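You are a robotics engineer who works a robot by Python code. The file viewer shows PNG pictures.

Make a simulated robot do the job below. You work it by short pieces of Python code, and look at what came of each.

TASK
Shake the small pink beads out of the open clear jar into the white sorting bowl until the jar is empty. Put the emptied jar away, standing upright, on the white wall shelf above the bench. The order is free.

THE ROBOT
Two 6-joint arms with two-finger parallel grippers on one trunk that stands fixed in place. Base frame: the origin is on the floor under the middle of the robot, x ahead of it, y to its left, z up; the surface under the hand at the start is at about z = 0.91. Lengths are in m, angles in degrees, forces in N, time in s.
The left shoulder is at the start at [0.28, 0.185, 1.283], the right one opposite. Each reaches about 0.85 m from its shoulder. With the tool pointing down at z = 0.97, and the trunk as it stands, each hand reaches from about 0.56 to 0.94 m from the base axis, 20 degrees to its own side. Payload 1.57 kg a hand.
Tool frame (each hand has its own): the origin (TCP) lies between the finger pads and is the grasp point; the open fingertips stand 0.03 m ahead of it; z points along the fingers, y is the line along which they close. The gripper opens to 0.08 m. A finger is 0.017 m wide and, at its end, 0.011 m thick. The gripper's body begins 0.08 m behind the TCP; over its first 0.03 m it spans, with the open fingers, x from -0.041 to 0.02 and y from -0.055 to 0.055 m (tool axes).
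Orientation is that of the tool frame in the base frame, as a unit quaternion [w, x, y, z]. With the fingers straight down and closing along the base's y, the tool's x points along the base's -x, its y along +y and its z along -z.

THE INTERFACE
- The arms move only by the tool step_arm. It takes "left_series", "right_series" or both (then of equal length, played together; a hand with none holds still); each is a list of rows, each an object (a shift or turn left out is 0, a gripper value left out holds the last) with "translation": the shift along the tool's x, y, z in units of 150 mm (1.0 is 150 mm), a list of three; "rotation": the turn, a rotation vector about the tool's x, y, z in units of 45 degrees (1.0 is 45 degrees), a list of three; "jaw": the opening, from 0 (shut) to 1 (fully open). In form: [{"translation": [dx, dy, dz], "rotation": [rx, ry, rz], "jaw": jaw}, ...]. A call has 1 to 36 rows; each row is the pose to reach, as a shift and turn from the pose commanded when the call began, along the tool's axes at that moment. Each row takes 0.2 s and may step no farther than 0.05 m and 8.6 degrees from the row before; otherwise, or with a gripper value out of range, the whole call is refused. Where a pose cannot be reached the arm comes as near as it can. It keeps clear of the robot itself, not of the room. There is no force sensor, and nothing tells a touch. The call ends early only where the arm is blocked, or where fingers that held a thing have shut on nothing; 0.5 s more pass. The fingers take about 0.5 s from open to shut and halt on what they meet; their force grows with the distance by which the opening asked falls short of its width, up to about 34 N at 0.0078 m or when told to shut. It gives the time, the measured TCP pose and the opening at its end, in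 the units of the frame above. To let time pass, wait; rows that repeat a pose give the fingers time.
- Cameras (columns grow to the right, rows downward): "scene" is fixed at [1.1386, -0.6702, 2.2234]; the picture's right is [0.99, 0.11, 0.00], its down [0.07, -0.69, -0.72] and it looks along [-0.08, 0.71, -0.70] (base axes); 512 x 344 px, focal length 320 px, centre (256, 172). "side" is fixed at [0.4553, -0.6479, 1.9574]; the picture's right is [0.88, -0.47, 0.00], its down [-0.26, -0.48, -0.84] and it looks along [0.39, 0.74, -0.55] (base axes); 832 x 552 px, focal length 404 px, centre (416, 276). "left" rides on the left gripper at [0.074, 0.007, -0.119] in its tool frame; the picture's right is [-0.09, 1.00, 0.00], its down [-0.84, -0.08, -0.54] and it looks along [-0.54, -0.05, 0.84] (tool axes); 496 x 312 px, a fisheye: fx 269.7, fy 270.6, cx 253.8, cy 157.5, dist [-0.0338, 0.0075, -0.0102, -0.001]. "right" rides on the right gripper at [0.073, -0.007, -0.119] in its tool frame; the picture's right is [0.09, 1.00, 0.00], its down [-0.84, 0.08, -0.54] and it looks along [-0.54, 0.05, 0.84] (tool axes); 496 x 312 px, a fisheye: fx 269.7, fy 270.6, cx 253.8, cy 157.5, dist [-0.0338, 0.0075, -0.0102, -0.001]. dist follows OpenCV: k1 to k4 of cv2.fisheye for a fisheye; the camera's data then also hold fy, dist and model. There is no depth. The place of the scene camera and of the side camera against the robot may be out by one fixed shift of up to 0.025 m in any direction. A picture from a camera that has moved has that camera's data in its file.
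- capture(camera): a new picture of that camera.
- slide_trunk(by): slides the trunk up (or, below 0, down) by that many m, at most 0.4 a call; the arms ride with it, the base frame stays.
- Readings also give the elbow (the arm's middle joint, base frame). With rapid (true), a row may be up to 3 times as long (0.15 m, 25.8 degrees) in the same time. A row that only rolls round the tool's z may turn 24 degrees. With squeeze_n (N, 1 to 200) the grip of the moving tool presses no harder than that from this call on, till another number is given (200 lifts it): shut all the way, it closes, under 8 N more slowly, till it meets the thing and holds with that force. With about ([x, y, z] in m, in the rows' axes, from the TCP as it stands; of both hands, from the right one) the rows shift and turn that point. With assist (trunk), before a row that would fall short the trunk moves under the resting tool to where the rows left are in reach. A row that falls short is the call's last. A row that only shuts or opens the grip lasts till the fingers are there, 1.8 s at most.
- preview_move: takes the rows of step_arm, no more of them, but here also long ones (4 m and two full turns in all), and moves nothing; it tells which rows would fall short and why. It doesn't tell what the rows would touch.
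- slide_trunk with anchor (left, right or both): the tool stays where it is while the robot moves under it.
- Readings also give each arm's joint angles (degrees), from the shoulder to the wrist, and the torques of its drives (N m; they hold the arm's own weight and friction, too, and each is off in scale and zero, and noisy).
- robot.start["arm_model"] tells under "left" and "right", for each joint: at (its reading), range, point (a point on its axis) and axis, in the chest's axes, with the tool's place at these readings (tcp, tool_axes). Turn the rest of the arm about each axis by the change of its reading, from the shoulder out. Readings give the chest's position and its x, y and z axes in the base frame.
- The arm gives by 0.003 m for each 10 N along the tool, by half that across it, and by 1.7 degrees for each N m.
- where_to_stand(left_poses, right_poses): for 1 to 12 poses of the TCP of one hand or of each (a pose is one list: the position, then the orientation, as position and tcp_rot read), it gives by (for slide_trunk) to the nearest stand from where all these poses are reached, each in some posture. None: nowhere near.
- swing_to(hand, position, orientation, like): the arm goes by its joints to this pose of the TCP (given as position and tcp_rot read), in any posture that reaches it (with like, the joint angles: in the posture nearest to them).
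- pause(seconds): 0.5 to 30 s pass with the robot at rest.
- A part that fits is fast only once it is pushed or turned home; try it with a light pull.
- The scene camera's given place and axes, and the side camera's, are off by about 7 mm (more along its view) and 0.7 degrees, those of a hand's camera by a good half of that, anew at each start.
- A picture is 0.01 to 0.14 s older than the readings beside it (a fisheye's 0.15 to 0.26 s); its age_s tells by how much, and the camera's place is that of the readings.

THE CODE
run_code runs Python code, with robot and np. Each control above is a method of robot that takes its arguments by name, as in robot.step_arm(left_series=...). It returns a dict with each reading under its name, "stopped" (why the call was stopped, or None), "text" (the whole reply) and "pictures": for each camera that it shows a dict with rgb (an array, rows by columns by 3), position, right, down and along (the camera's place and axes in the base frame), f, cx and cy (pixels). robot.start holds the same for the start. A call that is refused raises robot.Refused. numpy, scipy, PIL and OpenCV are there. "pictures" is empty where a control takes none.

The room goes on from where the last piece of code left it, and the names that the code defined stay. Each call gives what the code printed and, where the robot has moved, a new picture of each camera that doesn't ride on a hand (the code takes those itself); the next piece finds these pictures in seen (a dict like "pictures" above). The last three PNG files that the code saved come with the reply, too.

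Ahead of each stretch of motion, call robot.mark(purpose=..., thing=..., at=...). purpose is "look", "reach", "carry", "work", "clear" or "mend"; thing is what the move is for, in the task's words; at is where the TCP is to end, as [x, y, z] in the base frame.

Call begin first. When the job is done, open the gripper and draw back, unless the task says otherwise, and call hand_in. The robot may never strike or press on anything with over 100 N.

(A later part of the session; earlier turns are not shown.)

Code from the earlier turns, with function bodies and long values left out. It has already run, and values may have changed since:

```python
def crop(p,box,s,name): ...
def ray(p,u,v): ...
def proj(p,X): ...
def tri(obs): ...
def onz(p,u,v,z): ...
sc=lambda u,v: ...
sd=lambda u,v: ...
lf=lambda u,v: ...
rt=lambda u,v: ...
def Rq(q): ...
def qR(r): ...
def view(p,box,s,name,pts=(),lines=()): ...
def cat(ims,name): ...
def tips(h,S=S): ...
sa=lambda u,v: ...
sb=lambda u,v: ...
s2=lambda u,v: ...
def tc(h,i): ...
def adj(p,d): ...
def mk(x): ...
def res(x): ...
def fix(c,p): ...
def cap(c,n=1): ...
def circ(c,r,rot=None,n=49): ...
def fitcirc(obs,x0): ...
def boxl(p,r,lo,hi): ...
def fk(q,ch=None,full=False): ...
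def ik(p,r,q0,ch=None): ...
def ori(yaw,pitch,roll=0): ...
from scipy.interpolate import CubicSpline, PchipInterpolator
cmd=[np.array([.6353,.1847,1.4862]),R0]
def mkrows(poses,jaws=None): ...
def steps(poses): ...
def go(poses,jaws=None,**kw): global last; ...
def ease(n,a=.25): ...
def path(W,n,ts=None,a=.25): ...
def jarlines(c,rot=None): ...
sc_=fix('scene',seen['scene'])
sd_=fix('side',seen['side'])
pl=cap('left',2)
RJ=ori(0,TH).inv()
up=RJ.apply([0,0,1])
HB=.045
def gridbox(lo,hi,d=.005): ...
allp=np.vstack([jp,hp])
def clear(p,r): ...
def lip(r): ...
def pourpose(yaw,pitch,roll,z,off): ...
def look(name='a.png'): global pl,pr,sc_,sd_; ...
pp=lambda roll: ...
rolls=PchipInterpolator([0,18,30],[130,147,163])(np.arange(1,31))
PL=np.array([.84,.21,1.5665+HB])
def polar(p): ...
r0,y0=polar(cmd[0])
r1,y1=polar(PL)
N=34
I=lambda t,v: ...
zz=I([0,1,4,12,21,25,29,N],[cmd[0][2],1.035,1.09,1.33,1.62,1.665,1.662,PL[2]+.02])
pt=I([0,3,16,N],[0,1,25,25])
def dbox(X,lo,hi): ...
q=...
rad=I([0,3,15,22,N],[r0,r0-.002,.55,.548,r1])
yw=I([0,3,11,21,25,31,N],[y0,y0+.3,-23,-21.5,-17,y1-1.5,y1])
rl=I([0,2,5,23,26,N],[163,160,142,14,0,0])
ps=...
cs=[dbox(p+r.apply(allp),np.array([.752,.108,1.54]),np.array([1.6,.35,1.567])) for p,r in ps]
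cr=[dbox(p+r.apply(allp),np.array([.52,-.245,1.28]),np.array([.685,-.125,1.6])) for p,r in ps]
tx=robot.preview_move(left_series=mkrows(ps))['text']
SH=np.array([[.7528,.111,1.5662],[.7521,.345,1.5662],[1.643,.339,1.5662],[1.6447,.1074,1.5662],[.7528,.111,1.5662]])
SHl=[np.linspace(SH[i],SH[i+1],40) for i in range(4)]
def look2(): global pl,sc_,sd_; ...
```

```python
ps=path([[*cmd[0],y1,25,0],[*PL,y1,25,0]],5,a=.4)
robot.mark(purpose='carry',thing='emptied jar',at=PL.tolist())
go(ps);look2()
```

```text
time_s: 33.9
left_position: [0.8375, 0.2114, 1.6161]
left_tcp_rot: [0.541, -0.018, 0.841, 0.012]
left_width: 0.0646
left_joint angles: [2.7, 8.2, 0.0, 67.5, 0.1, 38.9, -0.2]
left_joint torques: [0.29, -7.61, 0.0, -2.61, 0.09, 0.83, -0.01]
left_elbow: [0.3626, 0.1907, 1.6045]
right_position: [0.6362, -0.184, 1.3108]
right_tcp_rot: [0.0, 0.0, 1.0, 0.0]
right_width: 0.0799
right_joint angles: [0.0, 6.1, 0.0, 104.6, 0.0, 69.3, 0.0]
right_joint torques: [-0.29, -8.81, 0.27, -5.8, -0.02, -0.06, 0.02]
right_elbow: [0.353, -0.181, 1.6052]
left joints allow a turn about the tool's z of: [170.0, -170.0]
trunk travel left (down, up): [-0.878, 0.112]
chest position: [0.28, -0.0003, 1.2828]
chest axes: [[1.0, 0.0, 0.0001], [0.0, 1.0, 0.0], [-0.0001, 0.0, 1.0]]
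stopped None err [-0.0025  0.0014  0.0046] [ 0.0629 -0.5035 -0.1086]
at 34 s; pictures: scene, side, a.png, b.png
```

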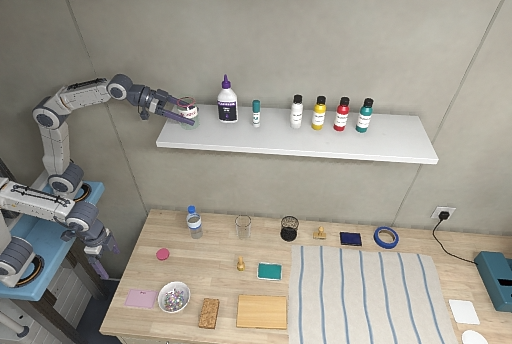

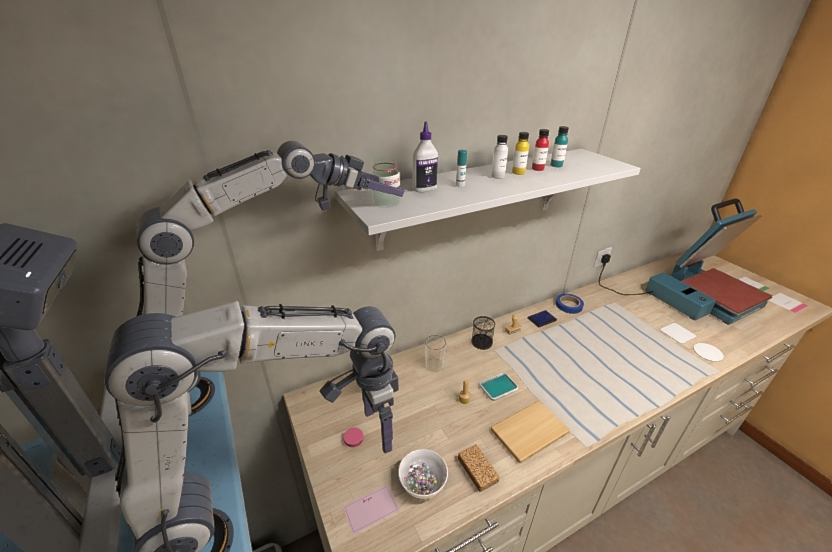

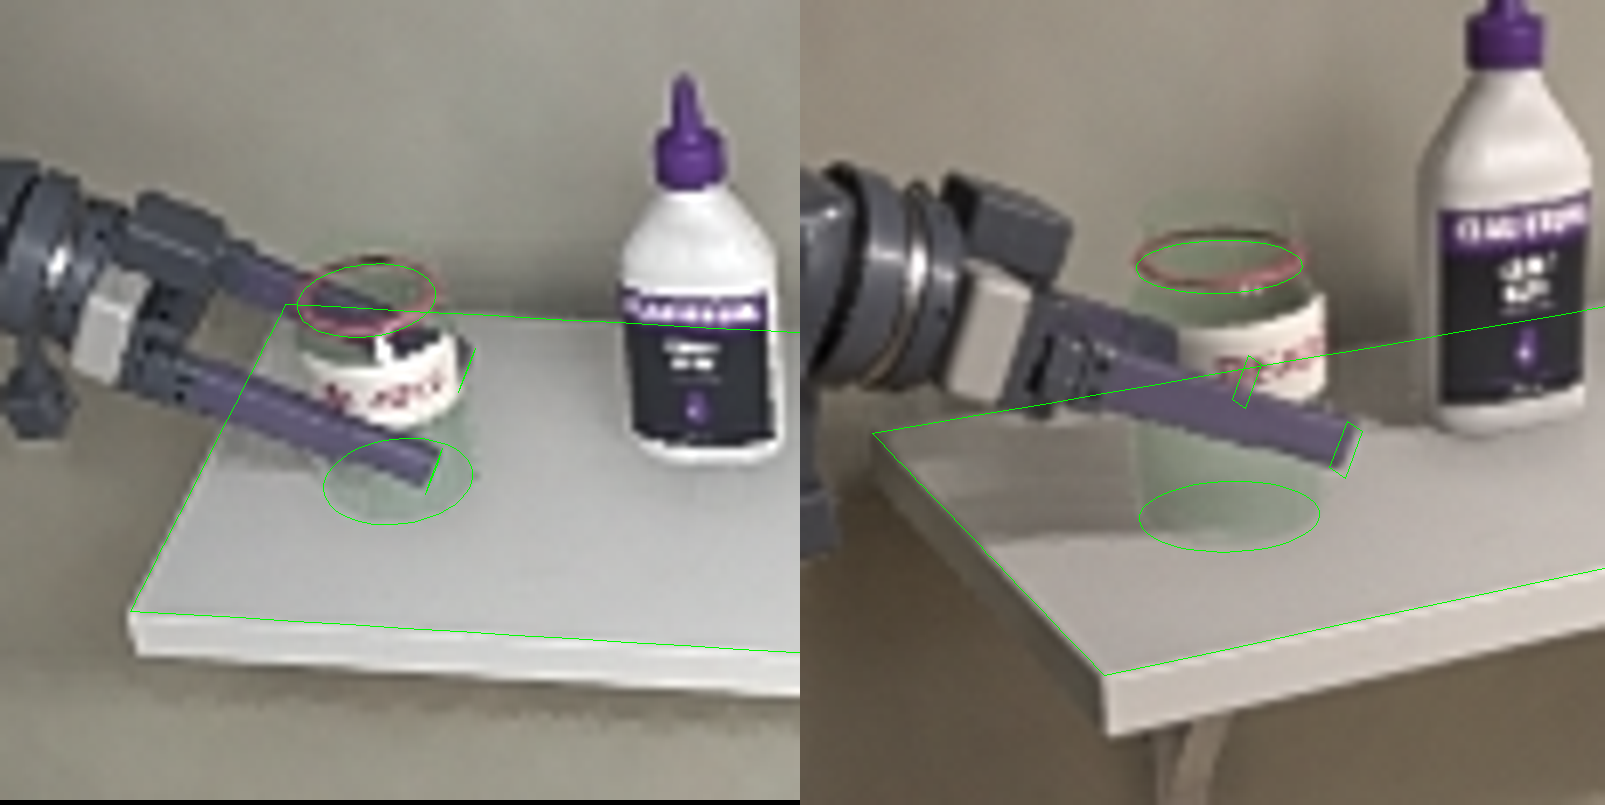

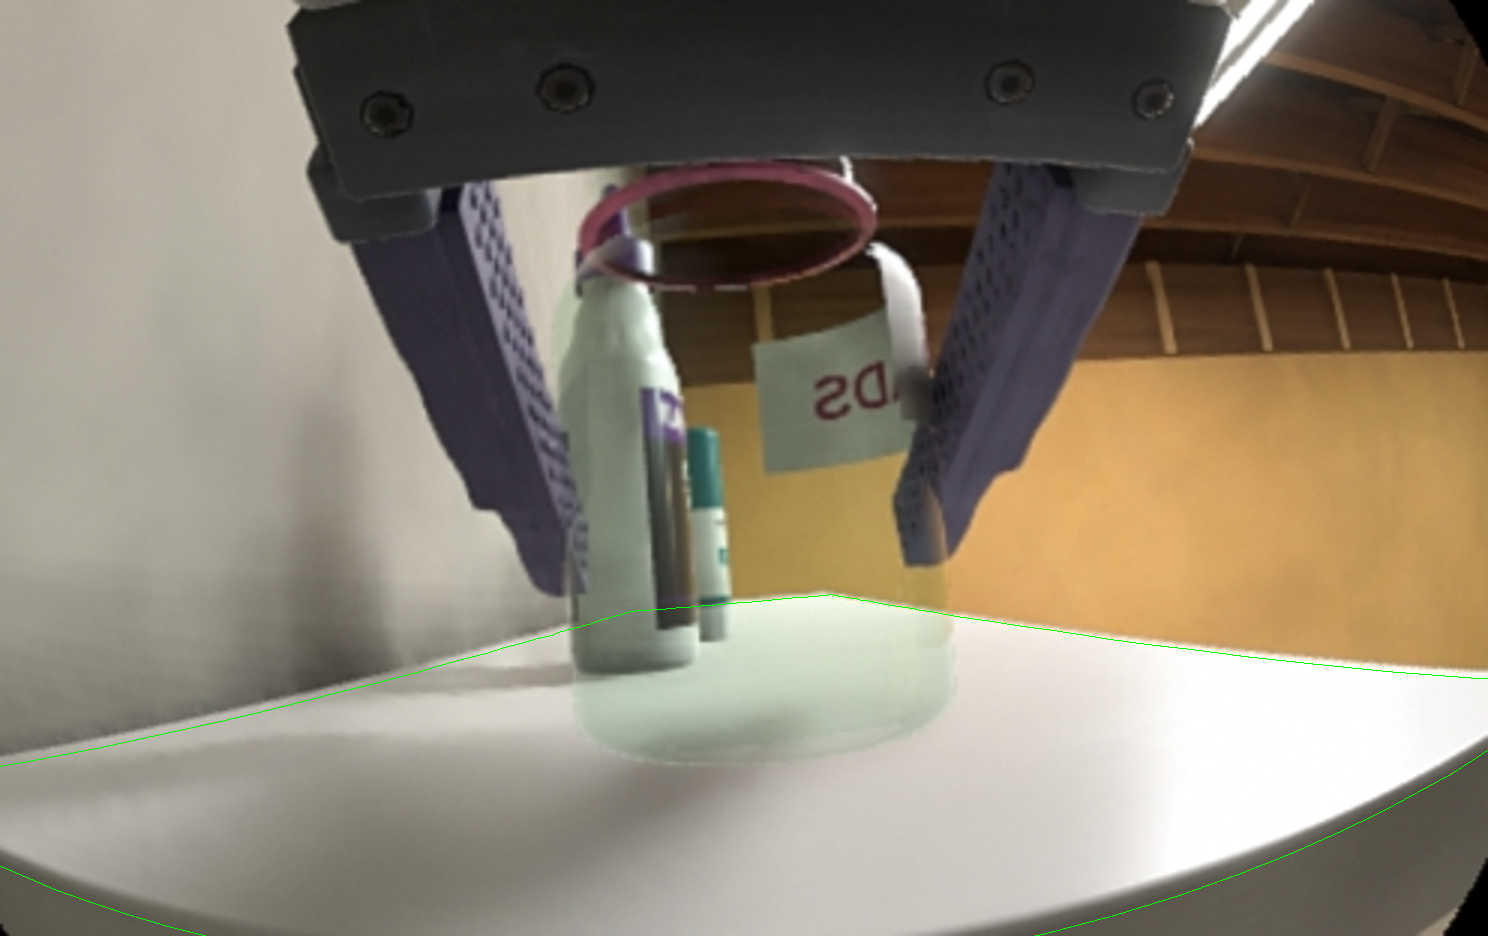

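```python
h1=np.array([np.cos(np.radians(y1)),np.sin(np.radians(y1)),0])
A=PL+[0,0,.002];E=PL-.125*h1+[0,0,.045]
ps=[(A,cmd[1])]*4+path([[*A,y1,25,0],[*E,y1,25,0]],7,a=.35)
print(robot.preview_move(left_series=mkrows(ps))['text'])
robot.mark(purpose='clear',thing='emptied jar',at=E.tolist())
go(ps,[1]*len(ps))
pl=cap('left');pr=cap('right');sd_=cap('side',3);sc_=cap('scene',3)
cat([view(pl,(100,0,400,312),3,None).rotate(180),view(sd_,(325,130,440,245),7,None)],'a.png')
view(pr,(0,0,496,312),3,'b.png')
cat([view(sd_,(310,350,530,552),4,None),view(sc_,(95,200,245,344),5,None)],'c.png')
```

```text
every row is in reach
time_s: 36.5
left_position: [0.7149, 0.2033, 1.6569]
left_tcp_rot: [0.537, -0.02, 0.843, 0.013]
left_width: 0.0801
left_joint angles: [2.4, -11.0, 0.0, 79.6, -0.4, 46.4, 0.3]
left_joint torques: [-0.28, -5.5, 0.03, -4.44, -0.12, -1.22, 0.07]
left_elbow: [0.2525, 0.1826, 1.6123]
right_position: [0.6363, -0.1839, 1.3107]
right_tcp_rot: [0.0, 0.0, 1.0, 0.0]
right_width: 0.0799
right_joint angles: [0.0, 6.1, 0.0, 104.6, 0.0, 69.3, 0.0]
right_joint torques: [-0.23, -9.39, 0.3, -5.97, -0.01, 0.0, 0.02]
right_elbow: [0.353, -0.181, 1.6052]
left joints allow a turn about the tool's z of: [170.0, -170.0]
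trunk travel left (down, up): [-0.878, 0.112]
chest position: [0.2802, -0.0003, 1.2825]
chest axes: [[1.0, 0.0, 0.0], [0.0, 1.0, 0.0], [0.0, 0.0, 1.0]]
stopped None err [-0.0002 -0.0011  0.0004] [0.0249 0.0054 0.1474]
at 37 s; pictures: scene, side, a.png, b.png, c.png
```

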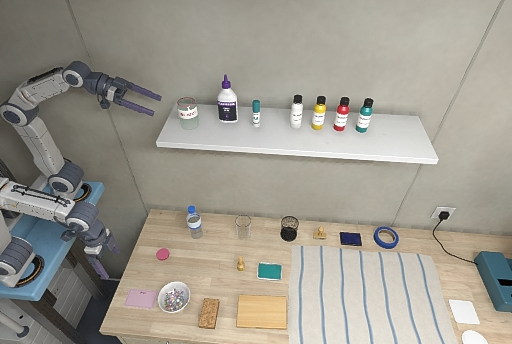

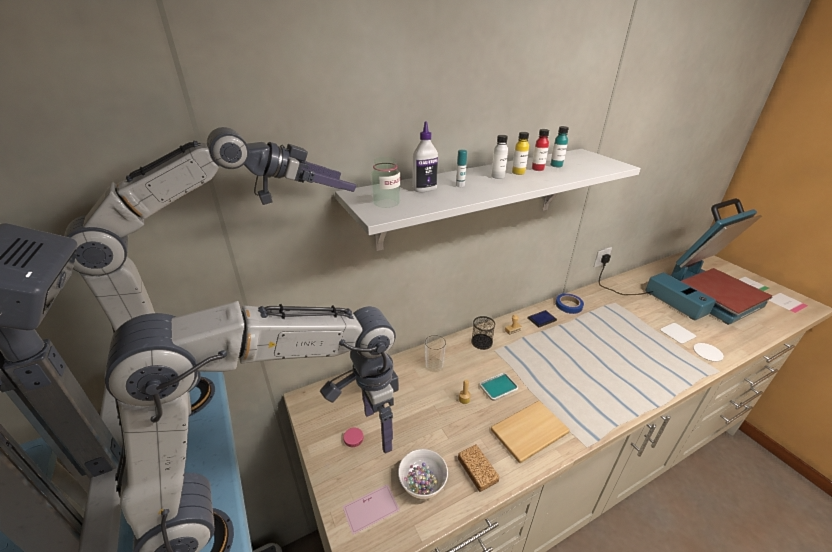

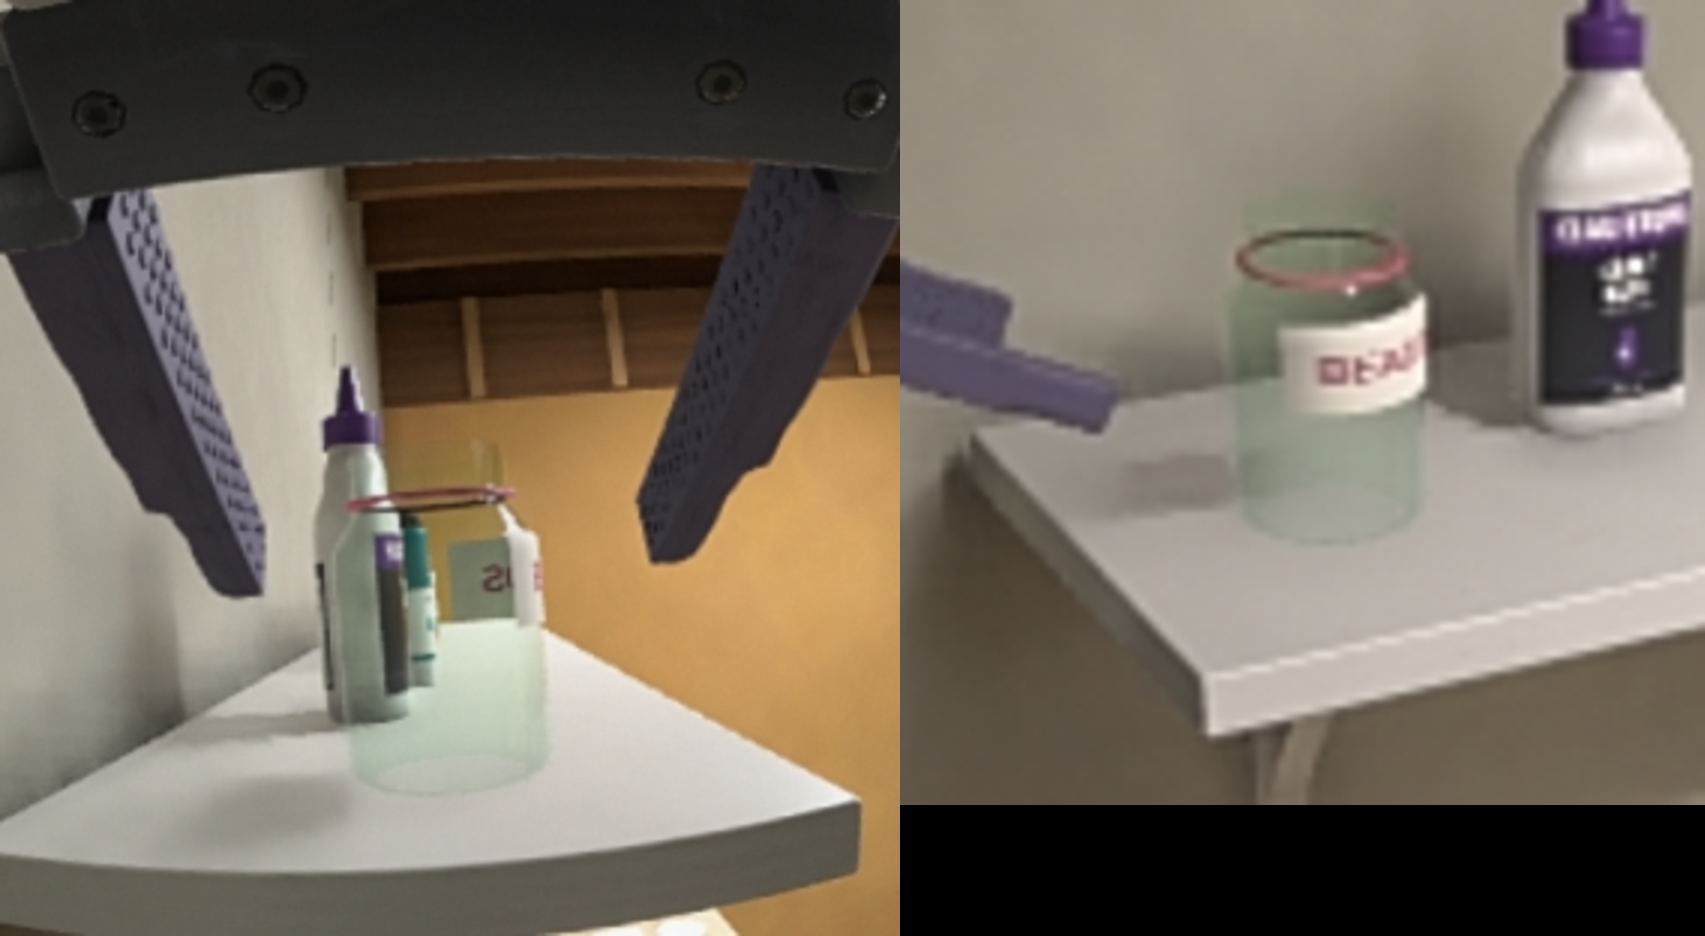

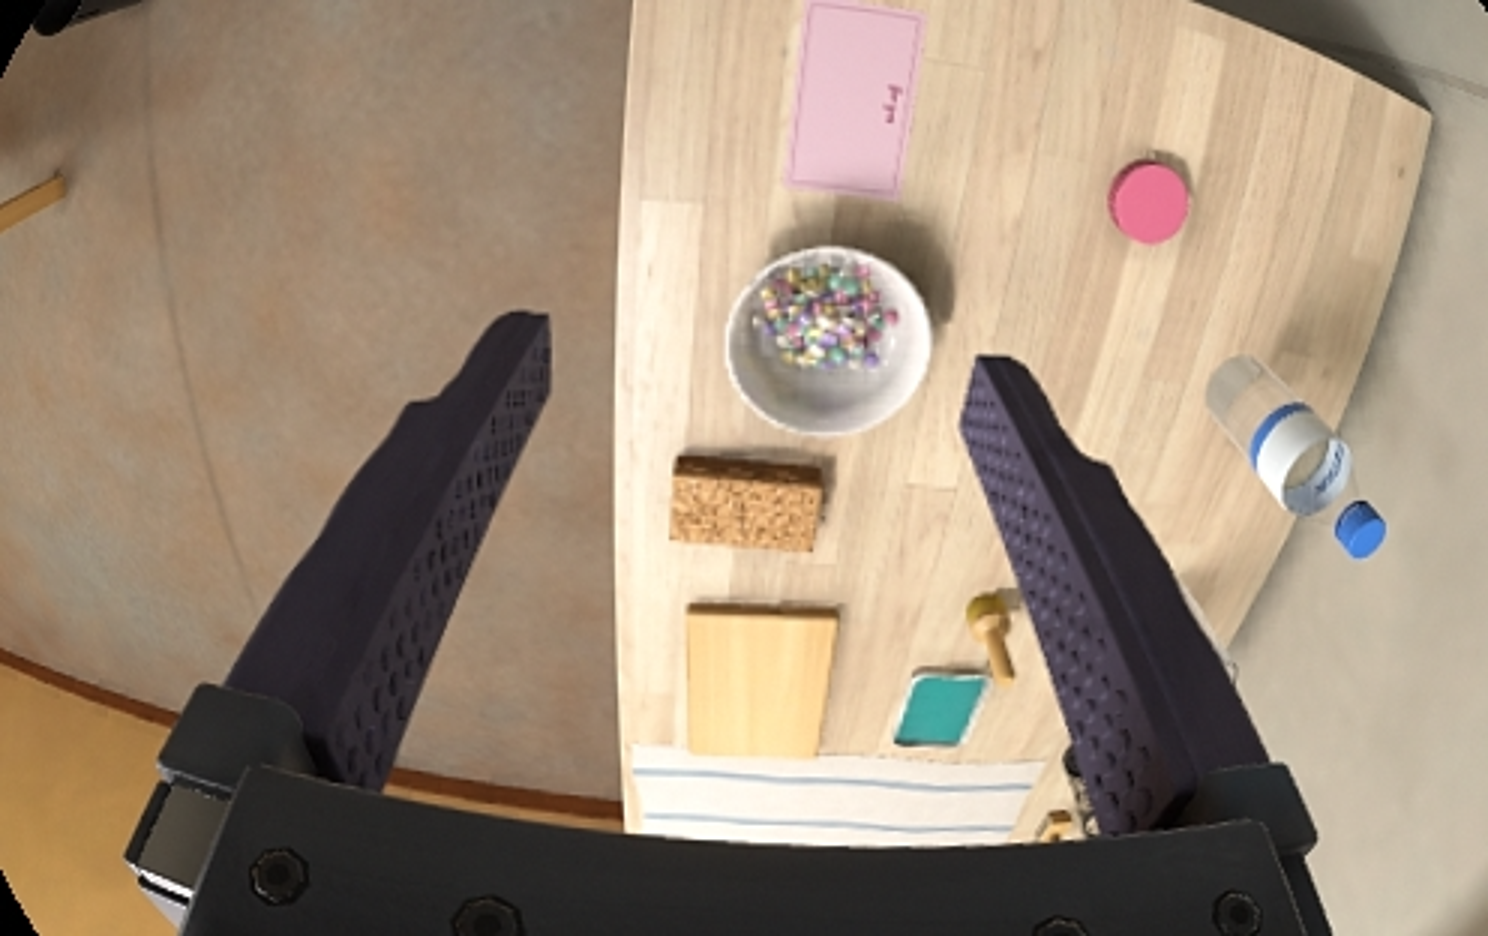

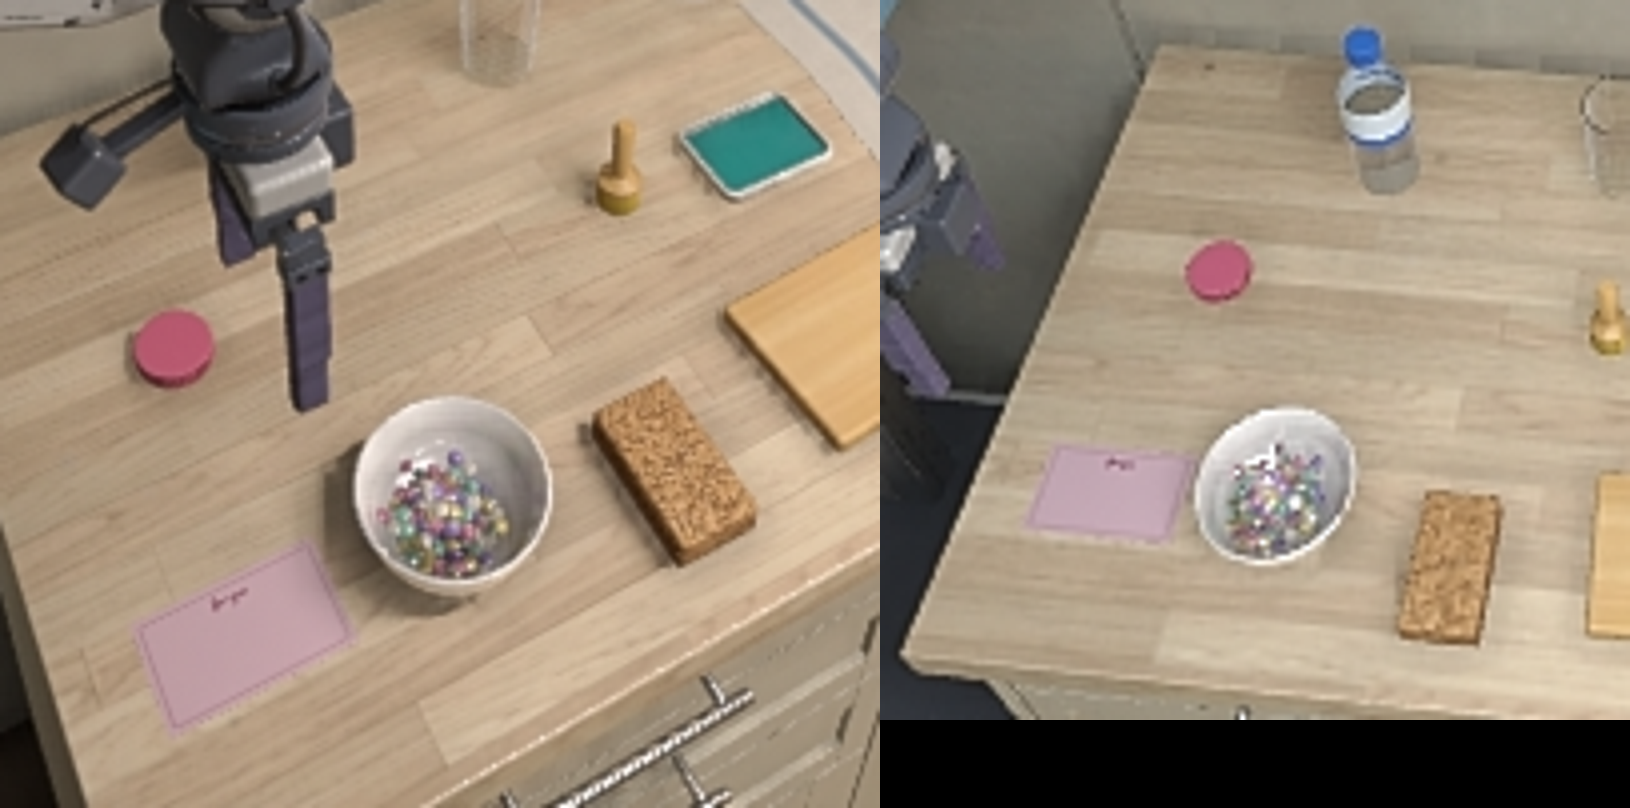

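Request:
hand_in()

```text
Handed in.
```

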